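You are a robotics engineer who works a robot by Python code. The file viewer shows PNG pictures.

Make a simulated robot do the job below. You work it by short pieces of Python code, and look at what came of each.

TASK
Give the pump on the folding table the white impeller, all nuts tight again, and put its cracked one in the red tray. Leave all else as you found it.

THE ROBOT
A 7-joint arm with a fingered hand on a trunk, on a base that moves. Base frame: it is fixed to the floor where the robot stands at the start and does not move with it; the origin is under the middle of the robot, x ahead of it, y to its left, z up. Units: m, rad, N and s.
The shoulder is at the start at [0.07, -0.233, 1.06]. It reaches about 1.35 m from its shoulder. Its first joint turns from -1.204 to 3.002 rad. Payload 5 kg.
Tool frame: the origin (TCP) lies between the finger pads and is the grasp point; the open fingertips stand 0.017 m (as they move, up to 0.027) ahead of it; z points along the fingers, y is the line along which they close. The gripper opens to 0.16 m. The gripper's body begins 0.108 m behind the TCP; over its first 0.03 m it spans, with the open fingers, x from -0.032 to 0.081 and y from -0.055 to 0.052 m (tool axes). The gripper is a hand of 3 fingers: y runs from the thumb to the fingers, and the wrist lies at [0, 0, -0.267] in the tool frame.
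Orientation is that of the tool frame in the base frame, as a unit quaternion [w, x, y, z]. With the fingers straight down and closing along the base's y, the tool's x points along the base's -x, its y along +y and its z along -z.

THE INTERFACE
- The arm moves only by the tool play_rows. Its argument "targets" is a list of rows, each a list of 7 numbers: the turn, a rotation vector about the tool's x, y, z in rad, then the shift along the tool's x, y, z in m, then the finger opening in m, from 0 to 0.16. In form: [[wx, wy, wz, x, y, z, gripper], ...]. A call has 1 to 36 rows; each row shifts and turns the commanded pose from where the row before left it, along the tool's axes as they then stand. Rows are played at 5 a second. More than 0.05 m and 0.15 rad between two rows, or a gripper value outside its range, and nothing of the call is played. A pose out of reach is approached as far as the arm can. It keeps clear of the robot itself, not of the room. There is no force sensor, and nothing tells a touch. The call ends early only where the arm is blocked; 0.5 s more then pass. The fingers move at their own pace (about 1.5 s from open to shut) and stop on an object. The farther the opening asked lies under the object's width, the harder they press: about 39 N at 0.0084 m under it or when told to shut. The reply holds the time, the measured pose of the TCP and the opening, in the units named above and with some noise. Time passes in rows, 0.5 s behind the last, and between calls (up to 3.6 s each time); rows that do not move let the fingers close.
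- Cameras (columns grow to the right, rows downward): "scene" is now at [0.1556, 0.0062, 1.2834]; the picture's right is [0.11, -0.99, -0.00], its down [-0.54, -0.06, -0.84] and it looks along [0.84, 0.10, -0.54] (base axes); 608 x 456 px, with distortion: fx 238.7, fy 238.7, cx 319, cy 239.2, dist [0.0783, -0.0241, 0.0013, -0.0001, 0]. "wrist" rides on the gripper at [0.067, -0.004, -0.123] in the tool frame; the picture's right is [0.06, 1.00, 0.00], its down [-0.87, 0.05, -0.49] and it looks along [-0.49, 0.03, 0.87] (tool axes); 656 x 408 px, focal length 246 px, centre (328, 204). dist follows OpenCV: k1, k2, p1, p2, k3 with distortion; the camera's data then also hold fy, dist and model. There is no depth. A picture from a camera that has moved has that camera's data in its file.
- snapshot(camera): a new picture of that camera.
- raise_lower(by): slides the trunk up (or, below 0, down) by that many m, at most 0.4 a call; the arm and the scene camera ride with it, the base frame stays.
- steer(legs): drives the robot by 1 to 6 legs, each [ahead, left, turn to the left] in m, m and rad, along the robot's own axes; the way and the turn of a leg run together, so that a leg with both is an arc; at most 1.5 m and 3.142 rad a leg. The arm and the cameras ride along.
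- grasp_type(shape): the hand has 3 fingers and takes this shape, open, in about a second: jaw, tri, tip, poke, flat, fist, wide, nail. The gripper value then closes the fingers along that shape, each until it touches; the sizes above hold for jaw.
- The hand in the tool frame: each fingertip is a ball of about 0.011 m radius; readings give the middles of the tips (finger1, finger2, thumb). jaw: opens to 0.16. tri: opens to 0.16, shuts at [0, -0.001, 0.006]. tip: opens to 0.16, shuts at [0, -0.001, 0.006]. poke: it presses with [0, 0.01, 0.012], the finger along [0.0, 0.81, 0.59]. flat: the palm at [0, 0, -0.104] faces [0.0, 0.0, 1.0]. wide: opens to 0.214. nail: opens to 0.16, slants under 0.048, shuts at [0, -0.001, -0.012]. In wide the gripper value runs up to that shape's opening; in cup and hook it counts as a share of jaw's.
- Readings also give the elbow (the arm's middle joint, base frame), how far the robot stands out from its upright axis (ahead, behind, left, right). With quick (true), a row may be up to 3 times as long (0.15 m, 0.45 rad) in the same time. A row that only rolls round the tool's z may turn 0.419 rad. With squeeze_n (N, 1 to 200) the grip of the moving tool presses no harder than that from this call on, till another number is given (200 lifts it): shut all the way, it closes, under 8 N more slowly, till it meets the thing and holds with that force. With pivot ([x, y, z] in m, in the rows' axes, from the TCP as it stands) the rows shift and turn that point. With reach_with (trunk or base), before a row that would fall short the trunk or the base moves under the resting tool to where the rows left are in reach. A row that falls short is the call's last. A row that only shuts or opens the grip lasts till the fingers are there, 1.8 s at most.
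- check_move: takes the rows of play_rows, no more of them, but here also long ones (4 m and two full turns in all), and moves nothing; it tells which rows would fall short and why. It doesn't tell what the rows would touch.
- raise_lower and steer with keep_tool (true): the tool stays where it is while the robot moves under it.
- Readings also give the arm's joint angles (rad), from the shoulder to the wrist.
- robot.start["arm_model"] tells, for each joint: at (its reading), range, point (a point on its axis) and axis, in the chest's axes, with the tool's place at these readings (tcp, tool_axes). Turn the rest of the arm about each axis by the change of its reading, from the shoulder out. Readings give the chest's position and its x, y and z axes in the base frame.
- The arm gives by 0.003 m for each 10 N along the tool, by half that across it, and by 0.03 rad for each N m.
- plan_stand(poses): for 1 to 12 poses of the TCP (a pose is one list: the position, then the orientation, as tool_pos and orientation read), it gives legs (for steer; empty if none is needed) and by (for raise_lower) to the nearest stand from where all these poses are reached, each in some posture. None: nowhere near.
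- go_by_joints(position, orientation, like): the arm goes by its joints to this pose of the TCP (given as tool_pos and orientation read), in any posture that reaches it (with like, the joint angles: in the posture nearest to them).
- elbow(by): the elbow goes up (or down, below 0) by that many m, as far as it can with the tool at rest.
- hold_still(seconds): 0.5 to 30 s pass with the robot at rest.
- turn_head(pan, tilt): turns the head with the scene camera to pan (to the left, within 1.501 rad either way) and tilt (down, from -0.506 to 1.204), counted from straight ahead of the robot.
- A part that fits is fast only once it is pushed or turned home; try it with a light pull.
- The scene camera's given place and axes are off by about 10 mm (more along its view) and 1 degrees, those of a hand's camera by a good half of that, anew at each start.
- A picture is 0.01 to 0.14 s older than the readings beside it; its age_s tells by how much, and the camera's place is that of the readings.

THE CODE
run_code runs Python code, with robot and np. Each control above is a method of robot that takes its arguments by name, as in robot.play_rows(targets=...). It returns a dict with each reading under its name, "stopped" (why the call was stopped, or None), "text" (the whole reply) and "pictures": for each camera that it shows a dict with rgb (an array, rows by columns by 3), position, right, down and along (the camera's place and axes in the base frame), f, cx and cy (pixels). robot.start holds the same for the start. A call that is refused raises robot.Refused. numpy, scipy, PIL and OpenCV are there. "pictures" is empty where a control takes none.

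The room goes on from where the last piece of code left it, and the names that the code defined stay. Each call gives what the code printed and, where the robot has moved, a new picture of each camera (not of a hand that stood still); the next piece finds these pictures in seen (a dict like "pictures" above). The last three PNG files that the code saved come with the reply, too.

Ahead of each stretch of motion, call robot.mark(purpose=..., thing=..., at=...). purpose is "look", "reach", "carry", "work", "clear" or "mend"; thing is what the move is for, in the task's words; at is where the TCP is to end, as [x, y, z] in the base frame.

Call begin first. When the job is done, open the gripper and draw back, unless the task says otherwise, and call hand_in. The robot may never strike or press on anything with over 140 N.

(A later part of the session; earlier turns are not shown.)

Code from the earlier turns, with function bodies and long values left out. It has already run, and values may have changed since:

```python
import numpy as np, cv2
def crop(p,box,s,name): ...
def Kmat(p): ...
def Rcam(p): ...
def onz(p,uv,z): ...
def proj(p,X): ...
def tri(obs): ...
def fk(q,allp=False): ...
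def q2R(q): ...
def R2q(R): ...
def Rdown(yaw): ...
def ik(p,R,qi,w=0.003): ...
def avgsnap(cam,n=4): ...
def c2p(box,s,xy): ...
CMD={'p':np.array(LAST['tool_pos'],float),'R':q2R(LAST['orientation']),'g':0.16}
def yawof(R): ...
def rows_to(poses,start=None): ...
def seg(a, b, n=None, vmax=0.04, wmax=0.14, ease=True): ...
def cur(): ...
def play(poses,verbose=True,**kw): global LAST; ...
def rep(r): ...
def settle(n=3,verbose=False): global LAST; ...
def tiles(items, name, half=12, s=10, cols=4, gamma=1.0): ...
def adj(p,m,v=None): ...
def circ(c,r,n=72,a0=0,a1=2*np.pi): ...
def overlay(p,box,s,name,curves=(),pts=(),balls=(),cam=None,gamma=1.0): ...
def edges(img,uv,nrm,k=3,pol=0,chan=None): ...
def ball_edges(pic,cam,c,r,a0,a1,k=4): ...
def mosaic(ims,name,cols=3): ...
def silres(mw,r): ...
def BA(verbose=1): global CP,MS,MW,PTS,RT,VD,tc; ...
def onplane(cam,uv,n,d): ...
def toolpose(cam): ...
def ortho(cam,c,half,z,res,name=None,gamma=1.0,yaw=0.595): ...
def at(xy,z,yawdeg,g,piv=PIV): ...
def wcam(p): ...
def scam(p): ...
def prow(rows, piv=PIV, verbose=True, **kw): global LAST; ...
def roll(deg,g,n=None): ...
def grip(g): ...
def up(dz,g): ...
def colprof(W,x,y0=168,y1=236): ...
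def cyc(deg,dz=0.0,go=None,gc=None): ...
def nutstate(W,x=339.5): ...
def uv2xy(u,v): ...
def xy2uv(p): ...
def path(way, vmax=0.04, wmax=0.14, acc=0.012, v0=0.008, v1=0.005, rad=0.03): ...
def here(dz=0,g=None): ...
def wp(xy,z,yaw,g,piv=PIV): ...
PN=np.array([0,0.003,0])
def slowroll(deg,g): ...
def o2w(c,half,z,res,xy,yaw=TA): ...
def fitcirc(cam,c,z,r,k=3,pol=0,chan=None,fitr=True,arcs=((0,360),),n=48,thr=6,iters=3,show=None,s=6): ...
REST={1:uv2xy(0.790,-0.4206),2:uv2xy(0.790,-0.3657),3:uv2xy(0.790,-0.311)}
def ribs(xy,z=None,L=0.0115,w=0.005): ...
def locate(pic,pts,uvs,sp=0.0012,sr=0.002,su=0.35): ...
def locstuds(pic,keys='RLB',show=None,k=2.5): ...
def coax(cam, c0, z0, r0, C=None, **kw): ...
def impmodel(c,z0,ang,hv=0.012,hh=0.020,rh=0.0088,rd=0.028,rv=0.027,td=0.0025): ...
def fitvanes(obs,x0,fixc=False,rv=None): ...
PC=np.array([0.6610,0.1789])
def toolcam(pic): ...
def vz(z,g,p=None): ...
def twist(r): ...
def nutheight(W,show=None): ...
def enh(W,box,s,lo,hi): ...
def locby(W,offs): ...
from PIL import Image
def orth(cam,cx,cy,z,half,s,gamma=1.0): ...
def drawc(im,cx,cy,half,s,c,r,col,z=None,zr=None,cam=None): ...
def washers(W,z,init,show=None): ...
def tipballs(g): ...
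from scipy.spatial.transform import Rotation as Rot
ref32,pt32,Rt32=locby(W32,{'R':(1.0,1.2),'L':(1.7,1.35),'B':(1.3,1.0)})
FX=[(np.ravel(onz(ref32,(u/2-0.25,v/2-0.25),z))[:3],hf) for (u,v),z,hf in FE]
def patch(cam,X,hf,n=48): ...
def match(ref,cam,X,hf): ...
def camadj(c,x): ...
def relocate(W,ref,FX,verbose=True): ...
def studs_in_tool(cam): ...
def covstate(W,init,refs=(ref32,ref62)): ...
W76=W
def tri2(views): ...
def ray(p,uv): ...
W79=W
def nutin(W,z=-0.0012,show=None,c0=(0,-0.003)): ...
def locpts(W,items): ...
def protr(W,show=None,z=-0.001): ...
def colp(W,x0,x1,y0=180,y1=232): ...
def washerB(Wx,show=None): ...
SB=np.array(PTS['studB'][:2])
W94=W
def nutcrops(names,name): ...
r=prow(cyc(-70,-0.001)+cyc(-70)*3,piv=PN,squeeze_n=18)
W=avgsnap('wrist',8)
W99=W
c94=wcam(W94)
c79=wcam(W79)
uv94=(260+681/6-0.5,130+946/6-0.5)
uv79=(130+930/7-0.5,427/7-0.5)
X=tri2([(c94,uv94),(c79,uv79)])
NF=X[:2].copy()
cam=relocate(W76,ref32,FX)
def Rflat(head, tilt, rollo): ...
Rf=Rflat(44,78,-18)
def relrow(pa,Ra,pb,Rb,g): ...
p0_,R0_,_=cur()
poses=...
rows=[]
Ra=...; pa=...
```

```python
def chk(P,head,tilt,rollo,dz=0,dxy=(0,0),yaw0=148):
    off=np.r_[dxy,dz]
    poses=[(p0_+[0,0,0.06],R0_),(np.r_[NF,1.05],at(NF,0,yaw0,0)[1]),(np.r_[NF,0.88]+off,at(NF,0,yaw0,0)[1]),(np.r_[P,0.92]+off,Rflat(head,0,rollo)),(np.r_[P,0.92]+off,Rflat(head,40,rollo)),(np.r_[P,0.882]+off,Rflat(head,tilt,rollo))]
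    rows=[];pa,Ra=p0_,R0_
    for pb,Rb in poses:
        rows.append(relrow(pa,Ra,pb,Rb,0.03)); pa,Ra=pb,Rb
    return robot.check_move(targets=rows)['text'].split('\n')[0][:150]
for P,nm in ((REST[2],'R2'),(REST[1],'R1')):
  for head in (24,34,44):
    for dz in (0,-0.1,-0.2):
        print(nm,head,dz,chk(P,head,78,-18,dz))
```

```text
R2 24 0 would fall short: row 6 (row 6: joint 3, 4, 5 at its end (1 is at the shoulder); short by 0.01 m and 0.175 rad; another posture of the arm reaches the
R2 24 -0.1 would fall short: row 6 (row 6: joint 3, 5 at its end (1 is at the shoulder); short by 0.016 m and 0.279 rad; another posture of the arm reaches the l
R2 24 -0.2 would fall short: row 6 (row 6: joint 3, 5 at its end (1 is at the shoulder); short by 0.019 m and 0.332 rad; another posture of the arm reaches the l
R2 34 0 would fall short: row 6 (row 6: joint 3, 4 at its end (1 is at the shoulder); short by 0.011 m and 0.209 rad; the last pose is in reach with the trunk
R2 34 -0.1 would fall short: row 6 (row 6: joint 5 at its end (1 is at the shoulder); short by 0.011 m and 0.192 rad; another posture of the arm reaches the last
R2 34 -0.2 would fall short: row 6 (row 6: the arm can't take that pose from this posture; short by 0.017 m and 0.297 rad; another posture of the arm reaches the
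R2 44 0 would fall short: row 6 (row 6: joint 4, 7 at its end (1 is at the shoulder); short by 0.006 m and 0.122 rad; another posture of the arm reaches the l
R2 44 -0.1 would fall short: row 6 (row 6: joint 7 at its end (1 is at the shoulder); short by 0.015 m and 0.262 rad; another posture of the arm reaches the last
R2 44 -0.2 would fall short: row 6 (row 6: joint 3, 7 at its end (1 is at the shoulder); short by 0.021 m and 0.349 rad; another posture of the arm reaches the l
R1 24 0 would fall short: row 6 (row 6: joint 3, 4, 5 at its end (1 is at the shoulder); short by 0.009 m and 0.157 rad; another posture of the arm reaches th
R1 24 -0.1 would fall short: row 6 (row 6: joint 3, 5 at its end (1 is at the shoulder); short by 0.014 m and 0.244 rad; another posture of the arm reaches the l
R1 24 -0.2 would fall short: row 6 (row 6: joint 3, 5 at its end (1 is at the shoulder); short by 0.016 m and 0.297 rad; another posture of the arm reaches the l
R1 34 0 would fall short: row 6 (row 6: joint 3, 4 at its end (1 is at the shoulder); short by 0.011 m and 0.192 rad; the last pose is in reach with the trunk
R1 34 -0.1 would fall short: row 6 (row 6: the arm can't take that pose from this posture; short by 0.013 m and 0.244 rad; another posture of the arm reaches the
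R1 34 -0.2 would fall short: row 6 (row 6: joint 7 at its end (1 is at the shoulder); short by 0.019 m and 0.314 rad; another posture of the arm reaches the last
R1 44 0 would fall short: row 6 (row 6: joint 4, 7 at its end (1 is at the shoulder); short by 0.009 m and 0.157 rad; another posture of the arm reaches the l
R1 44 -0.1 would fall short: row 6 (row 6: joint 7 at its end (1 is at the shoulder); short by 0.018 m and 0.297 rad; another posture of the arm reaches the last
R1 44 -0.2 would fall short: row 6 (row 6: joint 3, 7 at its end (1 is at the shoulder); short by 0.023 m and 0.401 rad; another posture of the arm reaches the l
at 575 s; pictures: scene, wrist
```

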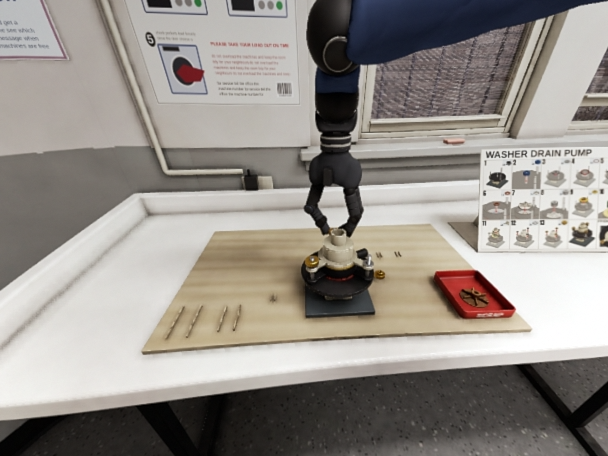

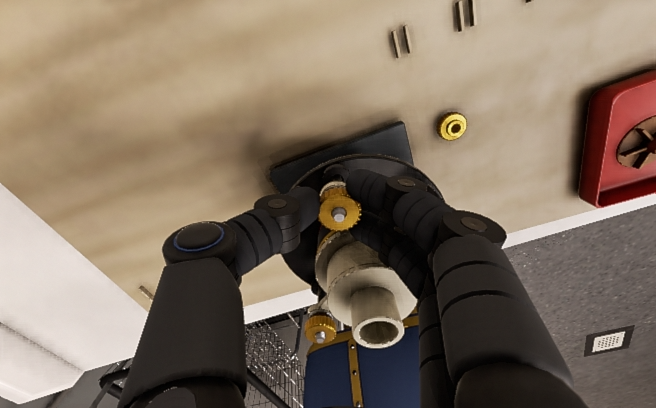

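```python
robot.mark(purpose='clear',thing='brass cover nut',at=[float(SB[0]),float(SB[1]),1.03])
r=prow([grip(0.033)[0]]+[[0,0,0,0,0,-0.006,0.033],[0,0,0,0,0,-0.014,0.033]],piv=PN,verbose=False)
robot.mark(purpose='mend',thing='fallen brass cover nut',at=[float(NF[0]),float(NF[1]),0.88])
h=here()
way=[(h[0],190,0.033),(np.r_[h[0][:2]+[0.01,0],1.055],186,0.04),(np.r_[0.775,0.175,1.055],168,0.05),(np.r_[NF+[0.003,-0.002],1.04],150,0.06)]
P=path(way,vmax=0.04,acc=0.012,v0=0.016,v1=0.008,rad=0.03)
print(np.array([p[0] for p in P]))
r=play(P)
r=robot.grasp_type(shape='nail'); print(r['text'])
CMD['g']=0.16
```

```text
[[0.7201 0.2226 1.0306]
 [0.7308 0.2176 1.0523]
 [0.7514 0.1981 1.055 ]
 [0.77   0.1771 1.0544]
 [0.7745 0.1502 1.0496]
 [0.774  0.127  1.0445]
 [0.7737 0.1125 1.0413]
 [0.7736 0.1067 1.04  ]]
t 579.0 pos [0.7739, 0.106, 1.0388] yaw 150.0 err mm [ 0.3 -0.7 -1.2] rot mrad [ 3. -5. -0.] w 0.059 q [2.569, 0.618, -2.164, 2.04, -1.278, 0.707, -0.735] tips [[0.0152, 0.0402, 0.0063], [-0.0153, 0.0404, 0.0062], [0.0005, -0.0419, 0.0048]]
t: 579.9
tool_pos: [0.7739, 0.106, 1.0388]
orientation: [-0.001, 0.966, -0.258, 0.002]
gripper_width: 0.152
shape: nail
fingertips: [[0.0146, 0.09, 0.0073], [-0.0154, 0.0894, 0.0077], [-0.0002, -0.0881, 0.005]]
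joint angles: [2.569, 0.618, -2.164, 2.04, -1.278, 0.709, -0.737]
elbow: [0.7329, -0.3298, 1.4486]
trunk travel left (down, up): [-0.45, 0.49]
robot x, y, heading: [0.1425, -0.0841, 0.592]
stands out: [0.729, 0.28, 0.28, 0.634]
chest position: [0.1483, -0.0861, 1.0602]
chest axes: [[0.8271, 0.562, -0.0035], [-0.562, 0.8271, 0.0037], [0.005, -0.0011, 1.0]]
head pan, tilt: [-0.059, 0.569]
at 580 s; pictures: scene, wrist
```

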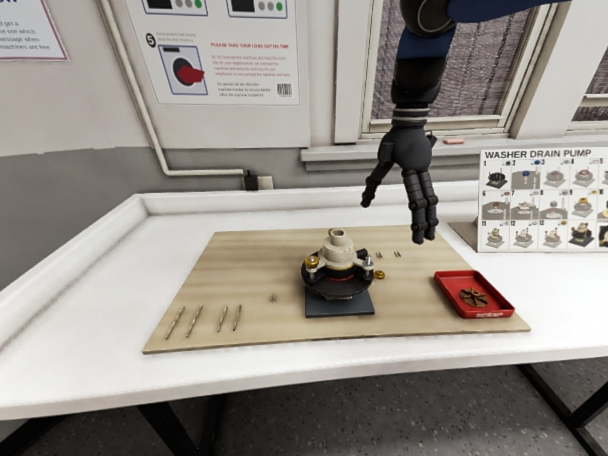

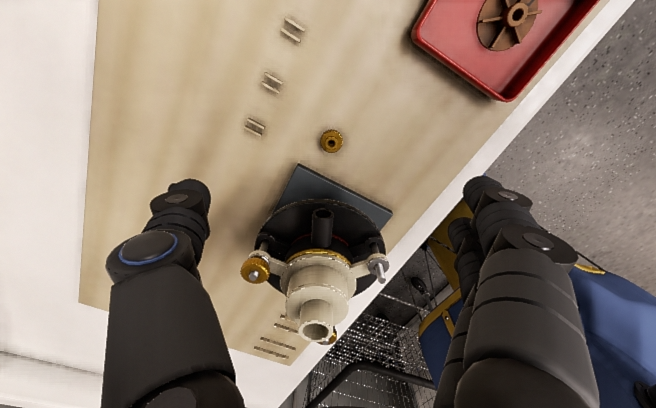

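```python
W100=avgsnap('wrist',8)
h=here()
way=[(h[0],150,0.16),(np.r_[h[0][:2],1.0],150,0.06),wp(NF,0.96,148,0.04,PN),wp(NF,0.905,148,0.04,PN)]
P=path(way,vmax=0.025,acc=0.008,v0=0.006,v1=0.005,rad=0.03)
print(np.array([np.r_[p[0],p[2]] for p in P]))
r=play(P,squeeze_n=20)
W=avgsnap('wrist',10); W101=W
crop(W,(220,120,460,300),6,'a.png')
S=avgsnap('scene',8); crop(S,(340,225,420,295),14,'b.png')
```

```text
[[0.7736 0.1067 1.0348 0.147 ]
 [0.7736 0.1067 1.0227 0.1167]
 [0.7735 0.1071 1.0036 0.0758]
 [0.7729 0.1087 0.982  0.0512]
 [0.7724 0.1106 0.9604 0.043 ]
 [0.7722 0.1112 0.9388 0.0402]
 [0.7722 0.1112 0.9206 0.04  ]
 [0.7722 0.1112 0.9093 0.04  ]
 [0.7722 0.1112 0.905  0.04  ]]
t 582.3 pos [0.7744, 0.1117, 0.9043] yaw 147.8 err mm [ 2.2  0.5 -0.7] rot mrad [-3. -3. -3.] w 0.047 q [2.396, 0.637, -2.194, 2.14, -1.166, 0.489, -0.586] tips [[0.0151, 0.0311, -0.0121], [-0.0145, 0.0303, -0.0114], [0.0002, -0.0335, -0.01]]
at 582 s; pictures: scene, wrist, a.png, b.png
```

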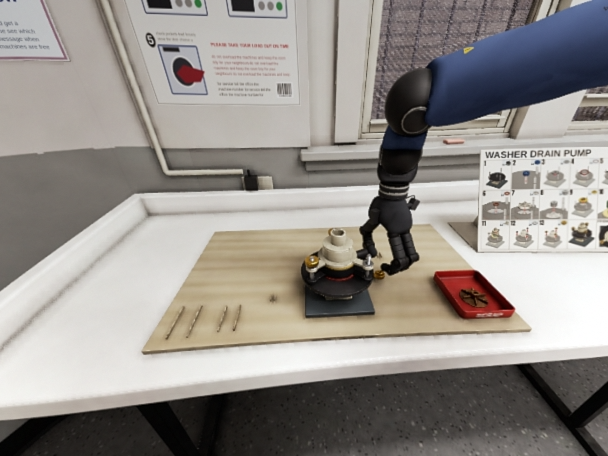

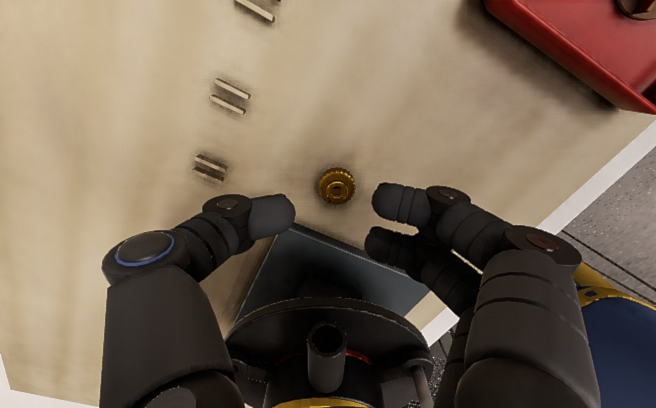

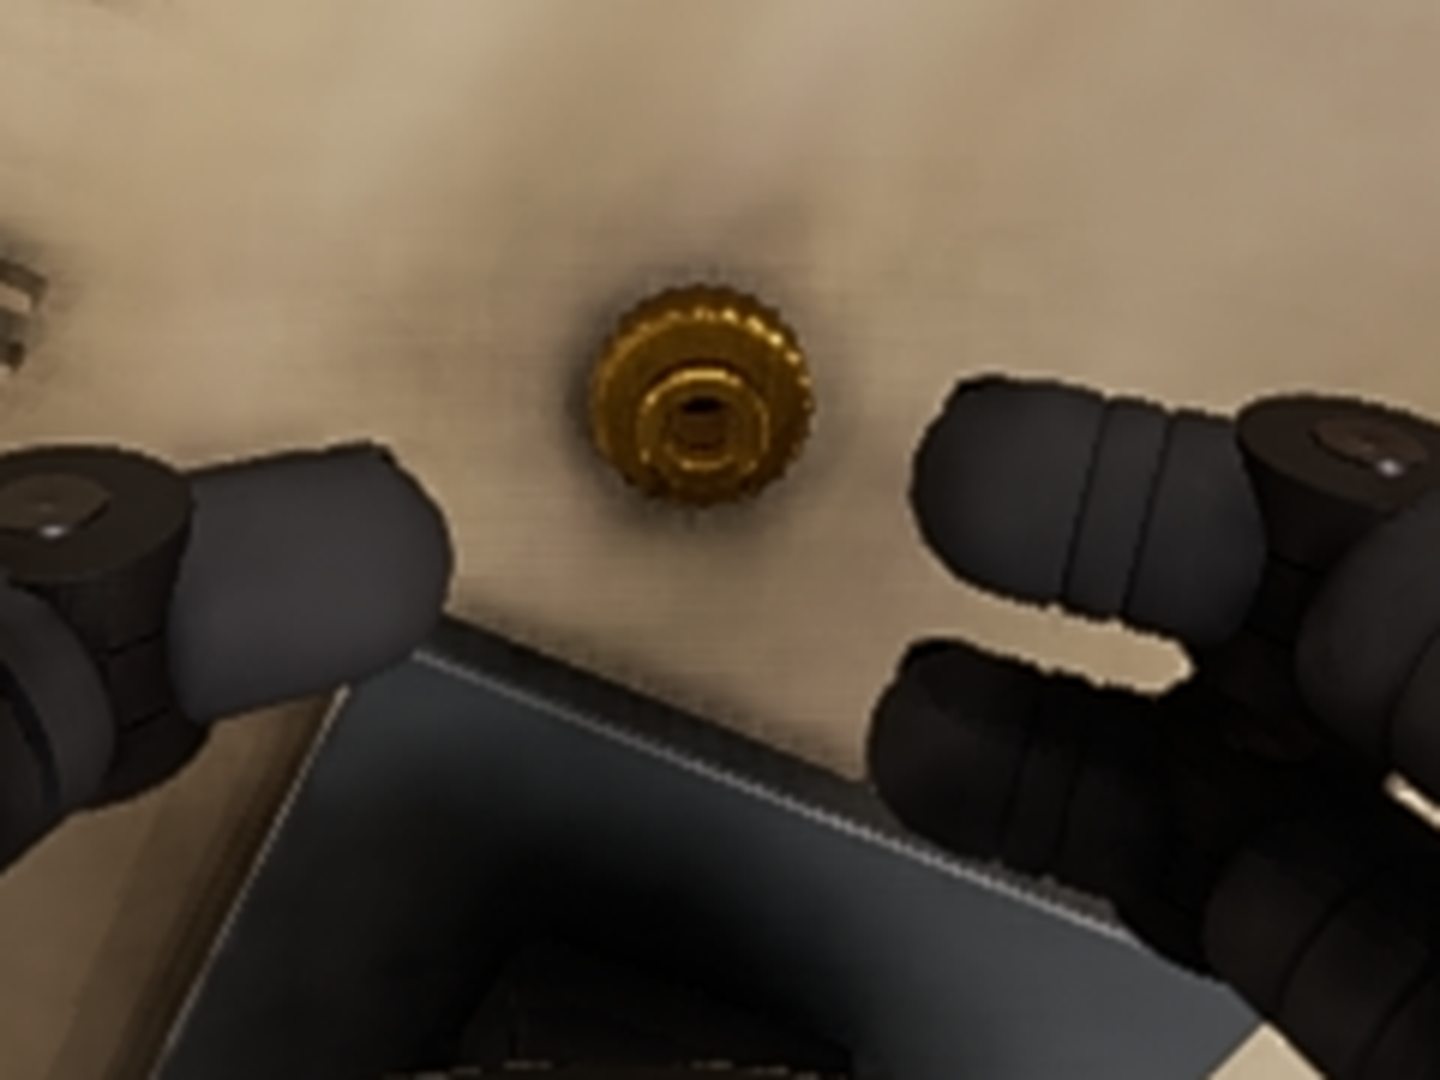

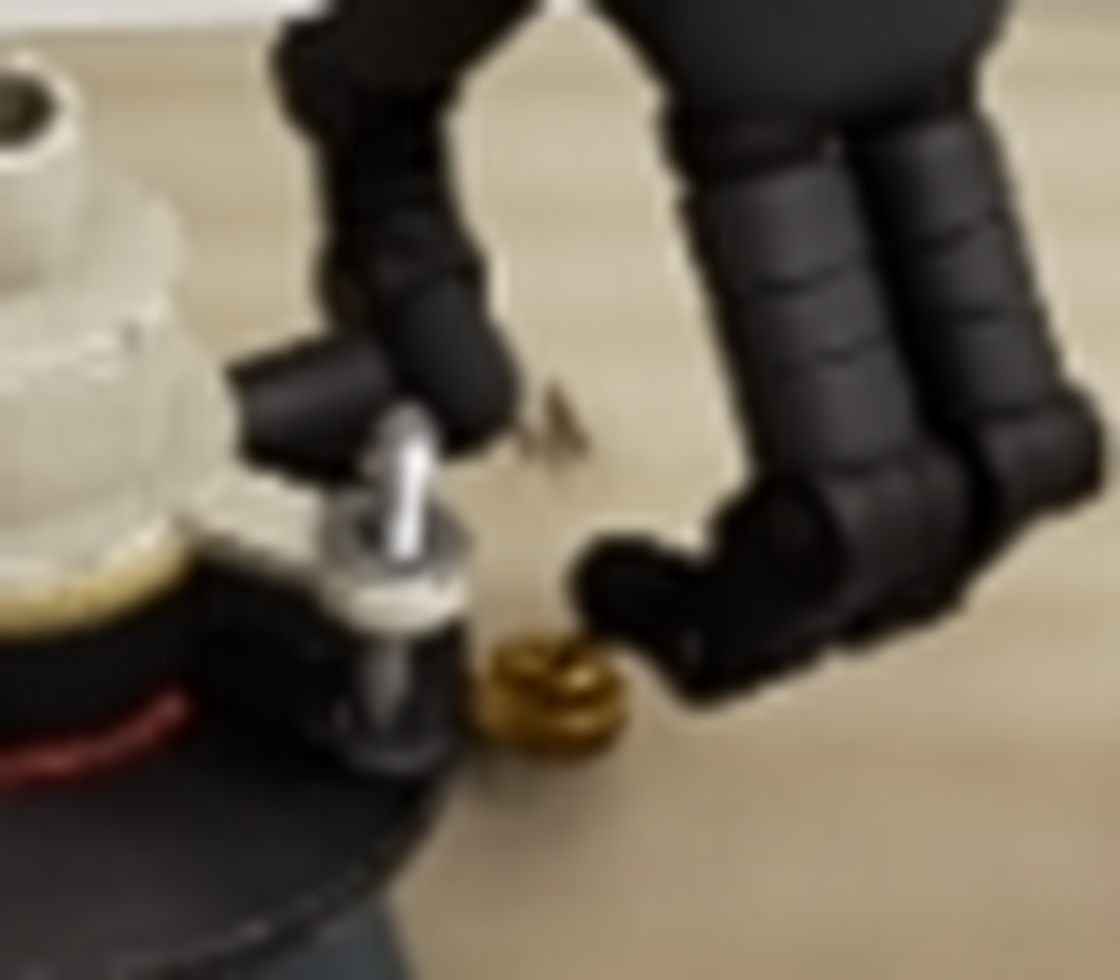

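```python
t=toolcam(W101)
balls=[(np.array([0.015,-0.031,0.012]),0.011),(np.array([-0.015,-0.031,0.012]),0.011),(np.array([0,0.0325,0.0105]),0.011)]
overlay(W101,(245,165,425,275),9,'a.png',balls=balls,cam=t,gamma=0.55)
for z in (0.004,0.001,-0.002):
    print(z,np.ravel(onz(t,(220+963/6-0.5,120+381/6-0.5),z)),np.ravel(onz(t,(220+912/6-0.5,120+646/6-0.5),z)),np.ravel(onz(t,(220+375/6-0.5,120+443/6-0.5),z)))
sh=[]; pt=toolpose(wcam(W101))[0]; print(pt)
zz=0.8604+0.014-pt[2]
print(fitcirc(t,np.ravel(onz(t,(220+702/6-0.5,120+428/6-0.5),zz))[:2],zz,0.0075,k=1.5,show=sh))
print(fitcirc(t,(-0.001,-0.003),0.8604+0.0005-pt[2],0.014,k=2.5,fitr=False,arcs=((-60,60),),show=sh))
print(fitcirc(t,(-0.001,-0.003),0.8604+0.008-pt[2],0.014,k=2.5,fitr=False,arcs=((100,260),),show=sh))
mosaic(sh,'b.png',cols=3)
crop(W100,(230,0,360,170),8,'c.png')
```

```text
0.004 [ 0.0216 -0.0247  0.004 ] [-0.0086 -0.0244  0.004 ] [0.0115 0.0306 0.004 ]
0.001 [ 0.0203 -0.0255  0.001 ] [-0.0107 -0.0252  0.001 ] [0.0099 0.0312 0.001 ]
-0.002 [ 0.019  -0.0262 -0.002 ] [-0.0127 -0.0259 -0.002 ] [ 0.0083  0.0317 -0.002 ]
[0.7732 0.112  0.906 ]
(array([-0.0029, -0.003 ]), np.float64(0.00828835262838186), 40, 7.028175159151055e-05)
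(array([-0.0031, -0.0029]), 0.014, 16, 0.0001538744052136578)
(array([-0.003, -0.003]), 0.014, 21, 0.00016099523939269722)
at 582 s; pictures: a.png, b.png, c.png
```

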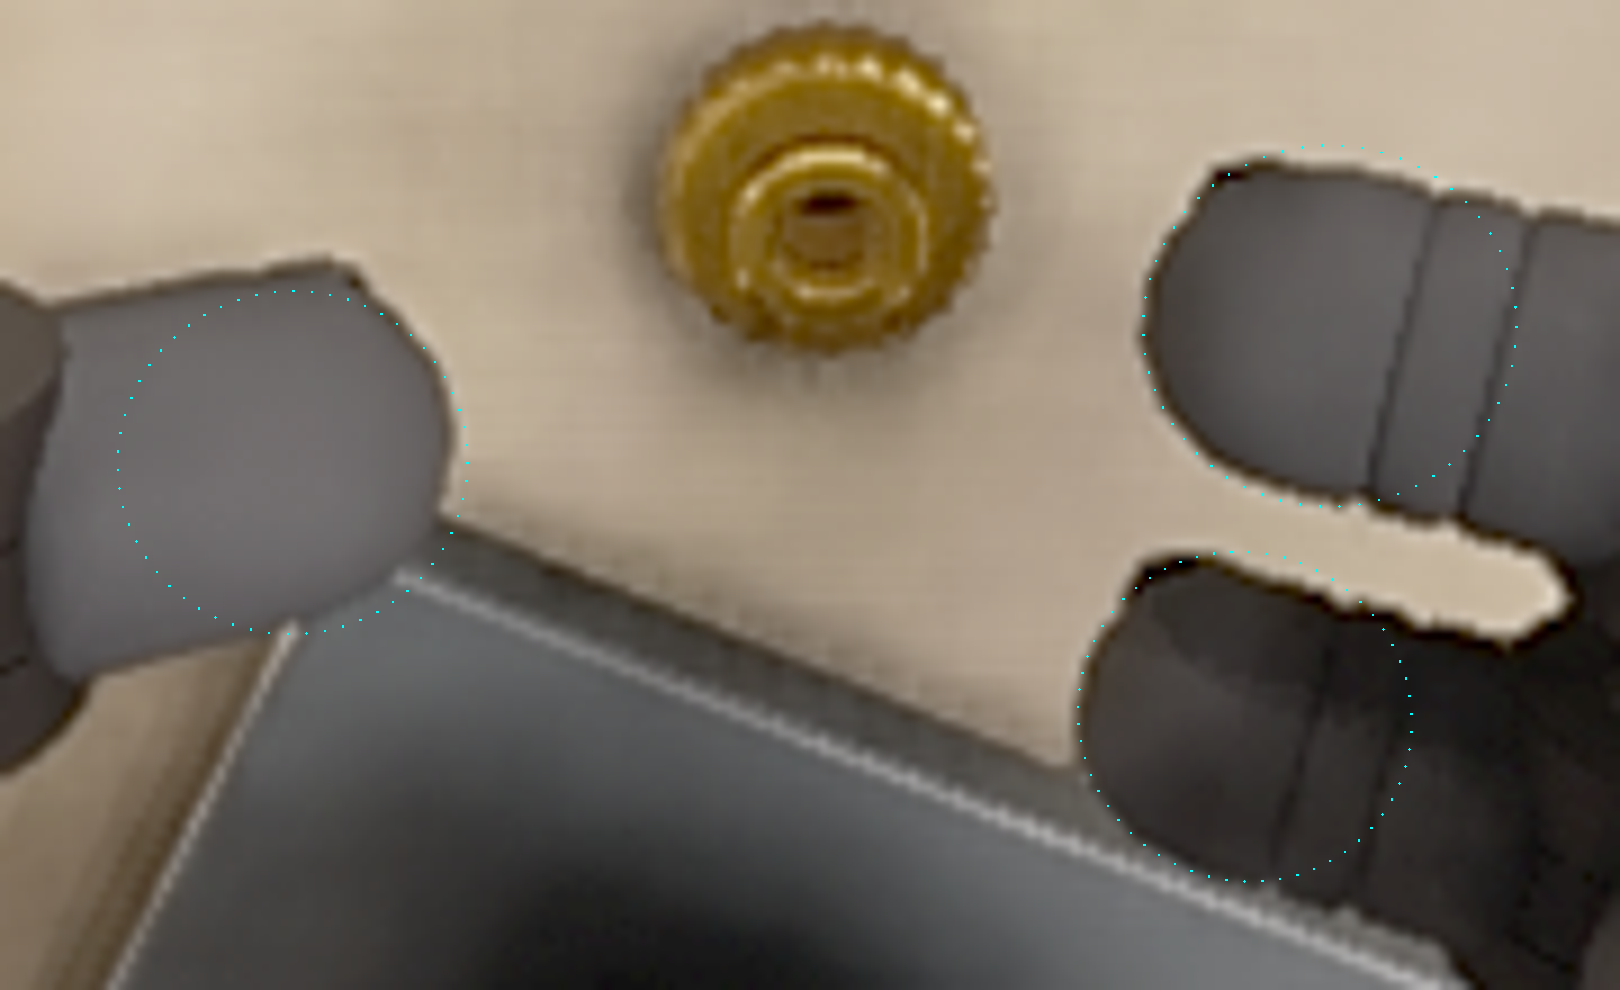

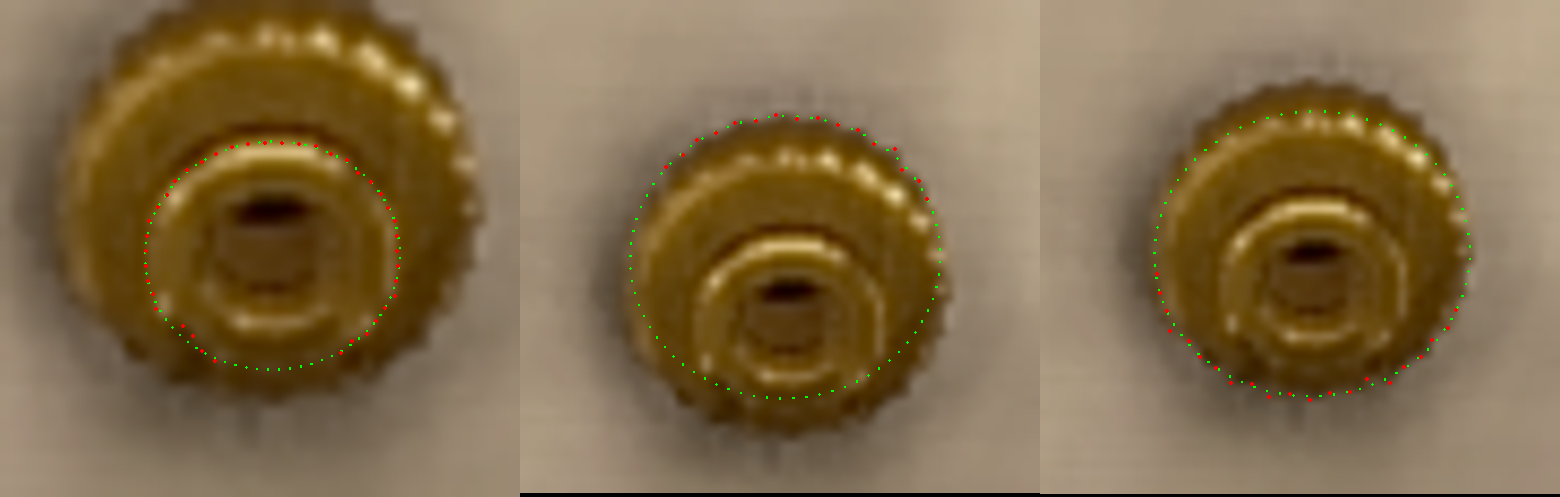

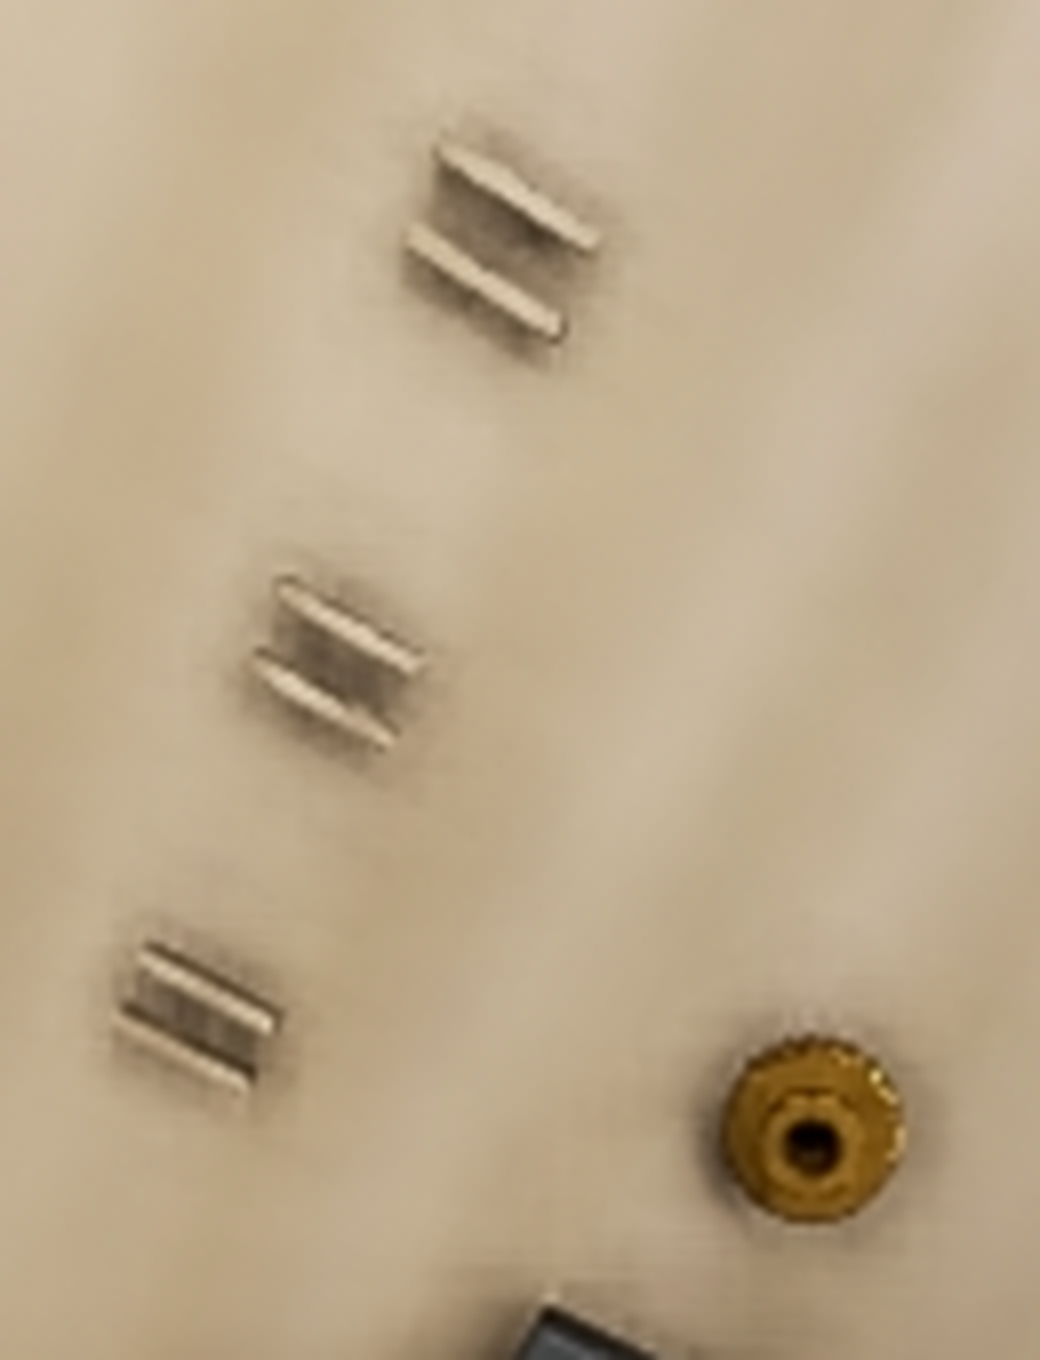

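```python
rows=[[0,0,0,-0.001,0,0.006,0.038],[0,0,0,-0.001,0,0.011,0.038],[0,0,0,-0.001,0,0.011,0.038],[0,0,0,0,0,0.007,0.038],[0,0,0,0,0,0.004,0.038],[0,0,0,0,0,0.002,0.038],[0,0,0,0,0,0.0015,0.038]]
r=prow(rows,piv=PN,squeeze_n=20)
W=avgsnap('wrist',8); W102=W
crop(W,(245,165,425,275),8,'a.png')
print(CMD['p'],toolpose(wcam(W))[0])
t=toolcam(W); pt=toolpose(wcam(W))[0]
print(fitcirc(t,(0,-0.003),0.8744-pt[2],0.0082,k=2.5),fitcirc(t,(0,-0.003),0.8609-pt[2],0.014,k=2.5,fitr=False,arcs=((-60,60),)))
```

```text
t 584.3 pos [0.7709, 0.1127, 0.8615] yaw 147.8 err mm [ 1.3 -0.1 -1. ] rot mrad [-3. -3. -3.] w 0.0384 q [2.34, 0.634, -2.211, 2.162, -1.129, 0.417, -0.56] tips [[0.0148, 0.0299, -0.0113], [-0.0151, 0.0299, -0.0125], [-0.0004, -0.0311, -0.0131]]
[0.7696 0.1128 0.8625] [0.7703 0.1125 0.861 ]
(array([-0.0001, -0.0024]), np.float64(0.008514614907328967), 40, 0.0002447057327399898) (array([ 0.001 , -0.0028]), 0.014, 15, 0.00020421934393439166)
at 584 s; pictures: scene, wrist, a.png
```

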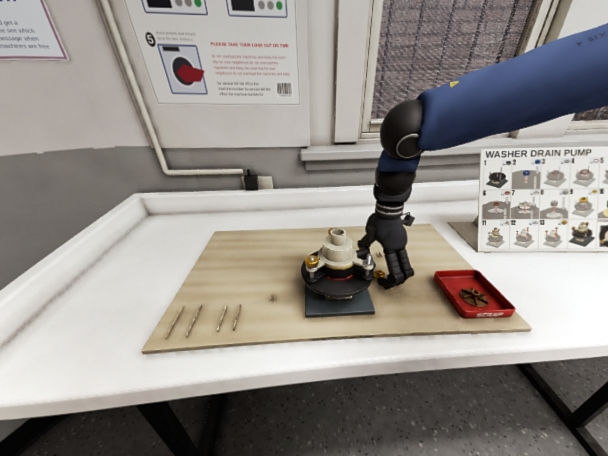

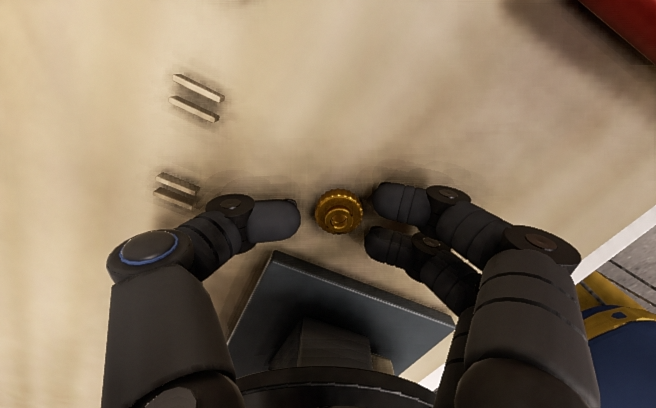

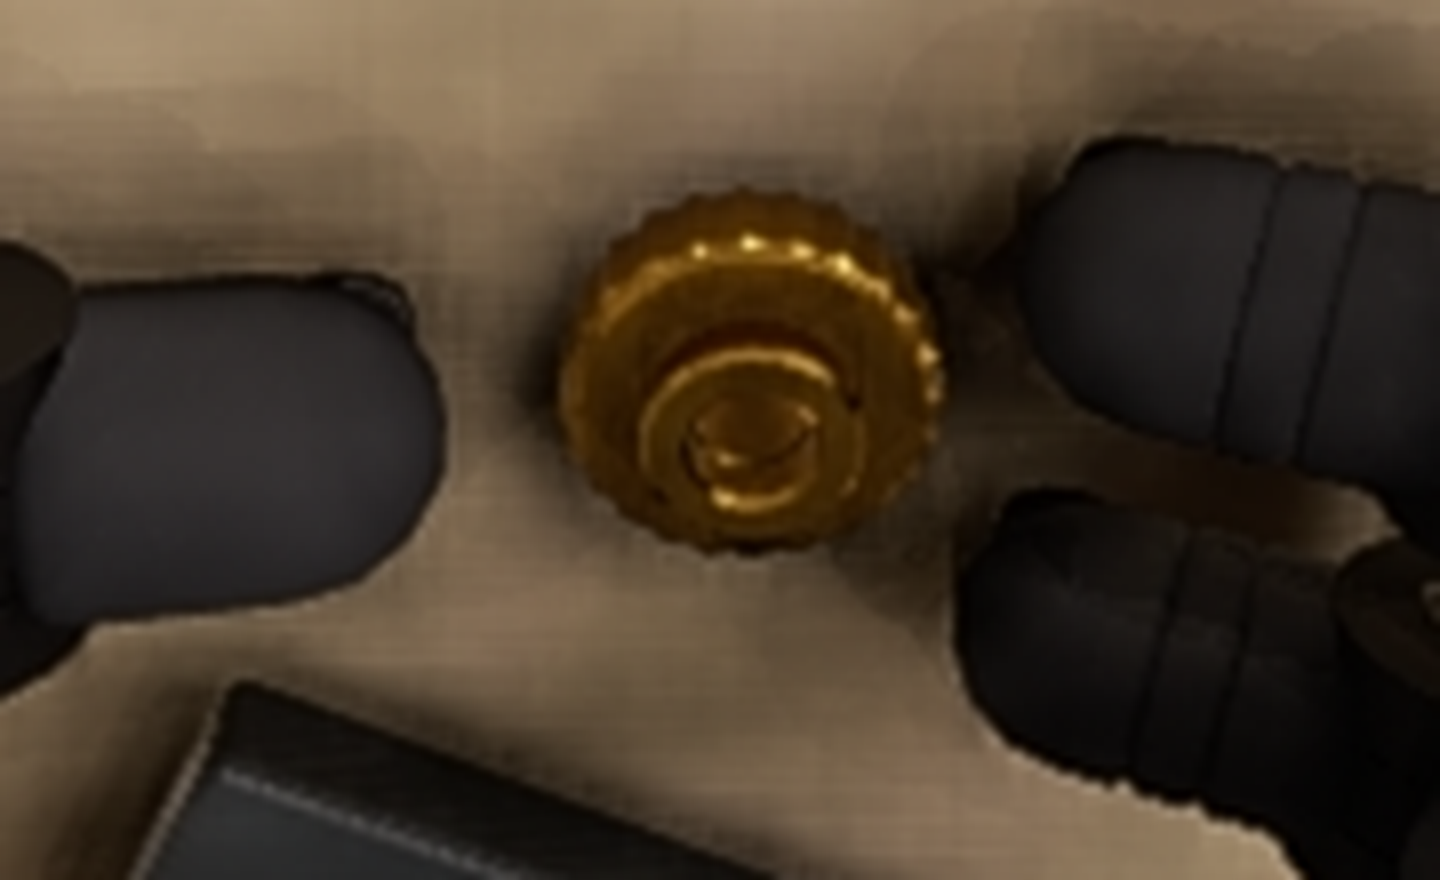

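```python
r=prow([[0,0,0,0,0,0.0015,0.038],[0,0,0,0,0,0.0012,0.038]],piv=PN,squeeze_n=20)
W=avgsnap('wrist',8); W103=W
print(CMD['p'],toolpose(wcam(W))[0])
a=np.asarray(W102['rgb'],float).mean(2); b=np.asarray(W103['rgb'],float).mean(2)
Image.fromarray(np.clip(np.dstack([a,b,b])*1.6,0,255).astype(np.uint8)[60:290,130:520]).resize((1560,920),Image.BICUBIC).save('a.png')
```

```text
t 584.9 pos [0.7699, 0.1138, 0.862] yaw 147.8 err mm [0.3 1.  2.2] rot mrad [-2. -1. -3.] w 0.0389 q [2.337, 0.632, -2.211, 2.159, -1.129, 0.417, -0.56] tips [[0.0151, 0.0296, -0.012], [-0.0151, 0.0299, -0.0125], [-0.0004, -0.0311, -0.0131]]
[0.7696 0.1128 0.8598] [0.7694 0.1142 0.8599]
at 585 s; pictures: scene, wrist, a.png
```

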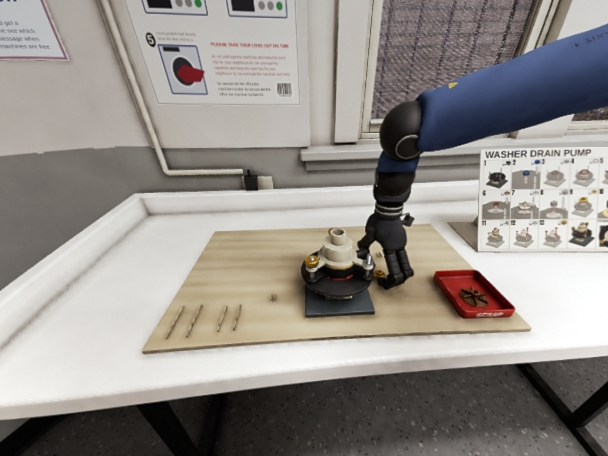

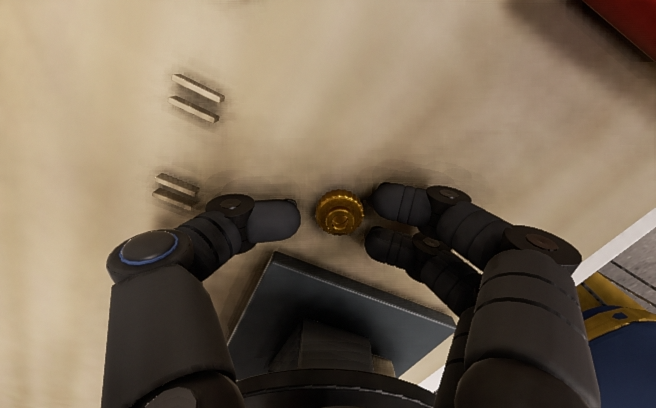

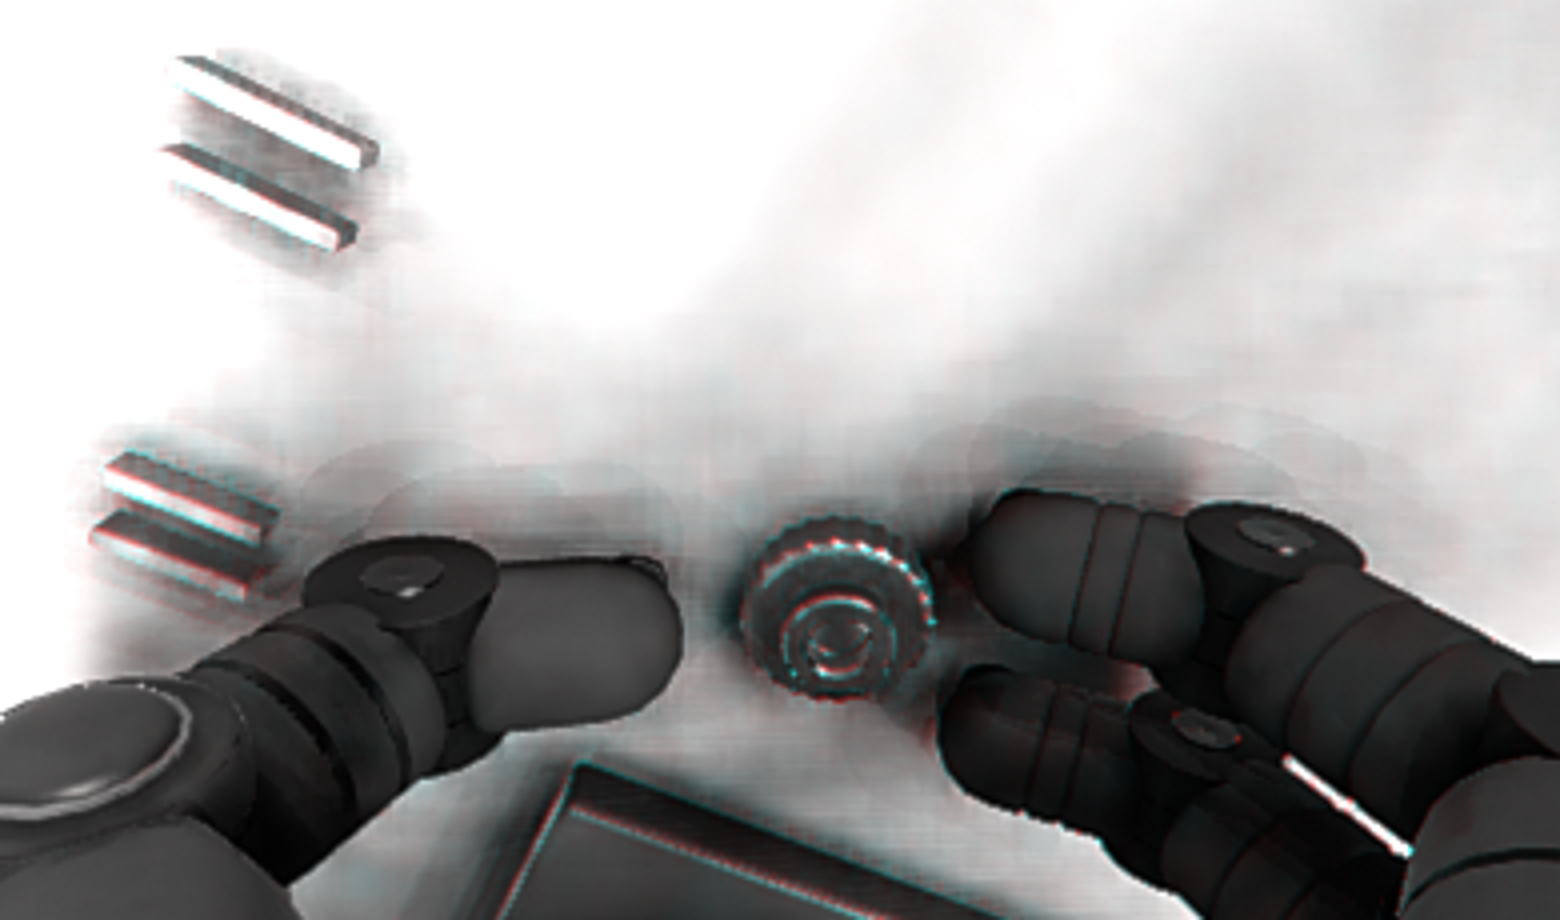

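```python
r=prow([[0,0,0,0,0,0,0.0]],piv=PN,squeeze_n=5)
Wg=avgsnap('wrist',6)
r=prow([[0,0,0,0,0,-0.005,0.0],[0,0,0,0,0,-0.003,0.0]],piv=PN,squeeze_n=5)
W=avgsnap('wrist',8); W104=W
out=Image.new('RGB',(1440,800))
for i,Wx in enumerate((Wg,W)):
    out.paste(Image.fromarray((255*(np.asarray(Wx['rgb'],float)/255)**0.7).astype(np.uint8)[165:265,293:383]).resize((720,800),Image.BICUBIC),(720*i,0))
out.save('a.png')
```

```text
t 585.6 pos [0.7708, 0.1131, 0.8603] yaw 148.0 err mm [1.2 0.3 0.5] rot mrad [-3. -3. -1.] w 0.0287 q [2.337, 0.632, -2.211, 2.161, -1.129, 0.414, -0.56] tips [[0.0153, 0.0225, -0.0122], [-0.0147, 0.0233, -0.0122], [-0.0004, -0.0262, -0.0145]]
t 586.5 pos [0.7699, 0.1121, 0.8666] yaw 148.0 err mm [ 0.3 -0.7 -1.2] rot mrad [-3. -3. -1.] w 0.0163 q [2.347, 0.635, -2.206, 2.161, -1.136, 0.426, -0.562] tips [[0.0144, 0.0184, -0.0123], [-0.0151, 0.016, -0.0123], [-0.0002, -0.0216, -0.0133]]
at 587 s; pictures: scene, wrist, a.png
```

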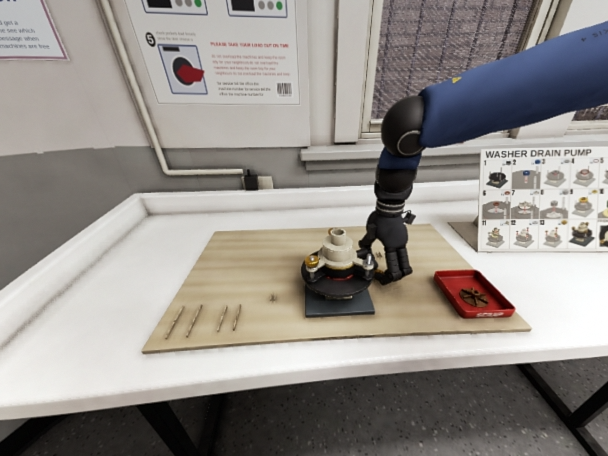

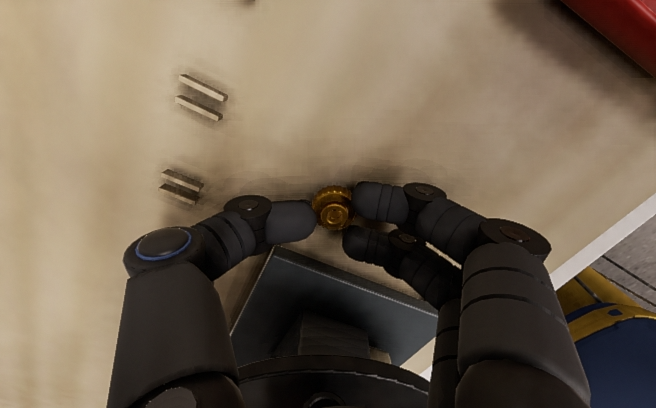

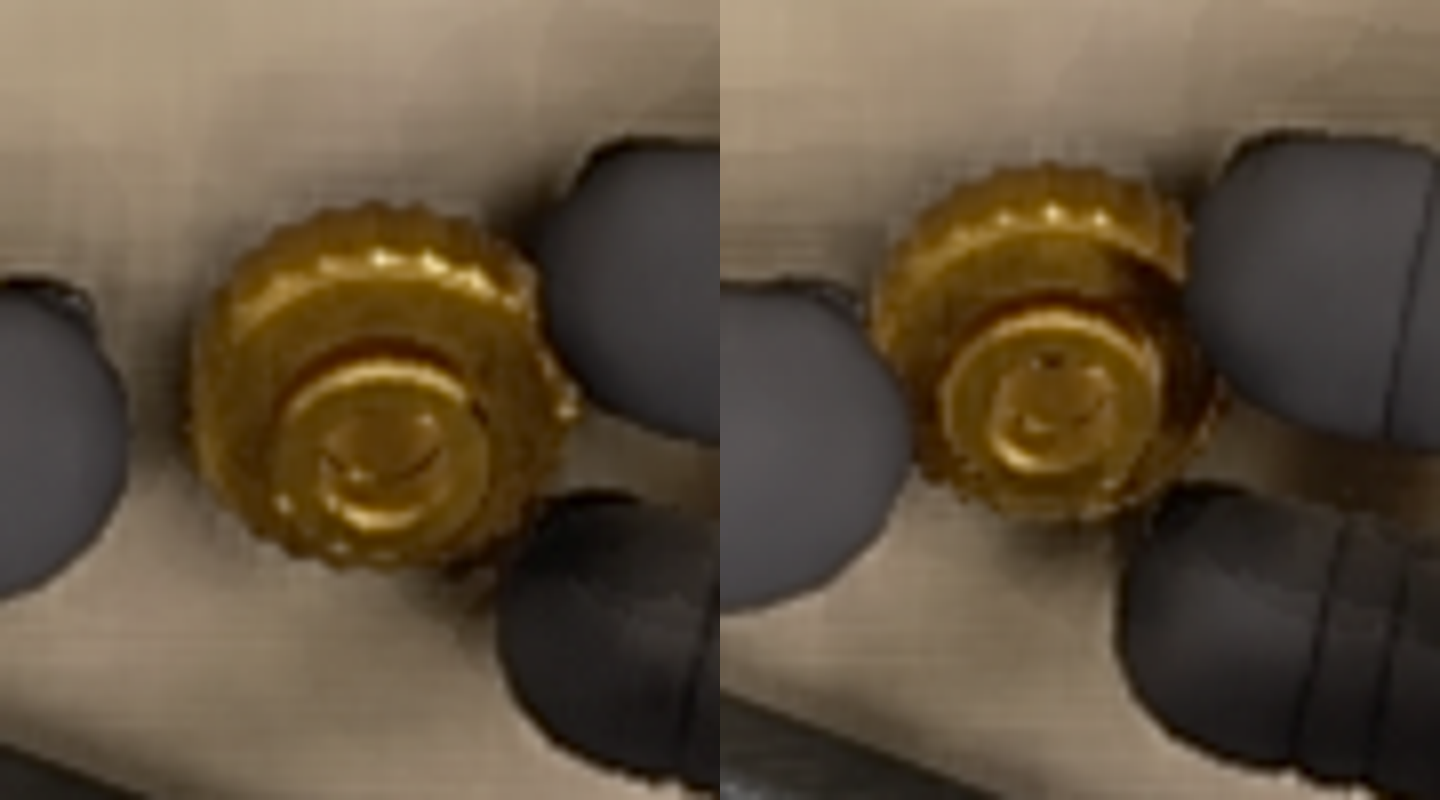

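```python
W=avgsnap('wrist',10); W105=W
t=toolcam(W); pt=toolpose(wcam(W))[0]; sh=[]
for Wx,c0,nm in ((W103,(0,-0.003),'W103'),(Wg,(0,-0.003),'Wg'),(W,(0.001,0.0),'now')):
    tt=toolcam(Wx); p=toolpose(wcam(Wx))[0]
    zb=0.8604-p[2]
    a=fitcirc(tt,c0,zb+0.014,0.0082,k=2,show=sh); b=fitcirc(tt,c0,zb+0.0005,0.014,k=2.5,fitr=True,arcs=((-45,80),),show=sh)
    print(nm,p,a,b)
mosaic(sh,'a.png',cols=3)
S=avgsnap('scene',8); crop(S,(355,250,415,295),18,'b.png')
```

```text
W103 [0.7694 0.1142 0.8599] (array([ 0.0001, -0.0031]), np.float64(0.008410182684363774), 43, 0.00028240026807201633) (array([ 0.0018, -0.0031]), np.float64(0.013359686558501515), 16, 0.00012114699850810685)
Wg [0.7716 0.114  0.8587] (array([ 0.0003, -0.0025]), np.float64(0.008565189710389776), 38, 0.0002671751665350875) (array([ 0.0011, -0.0039]), np.float64(0.01397852725982876), 15, 0.00013223165416387066)
now [0.7703 0.1116 0.8669] (array([ 0.0006, -0.0002]), np.float64(0.008086541089888485), 46, 0.00012252585909500353) (array([ 0.0001, -0.0005]), np.float64(0.014090605430665443), 14, 0.00015614492510298596)
at 587 s; pictures: a.png, b.png
```

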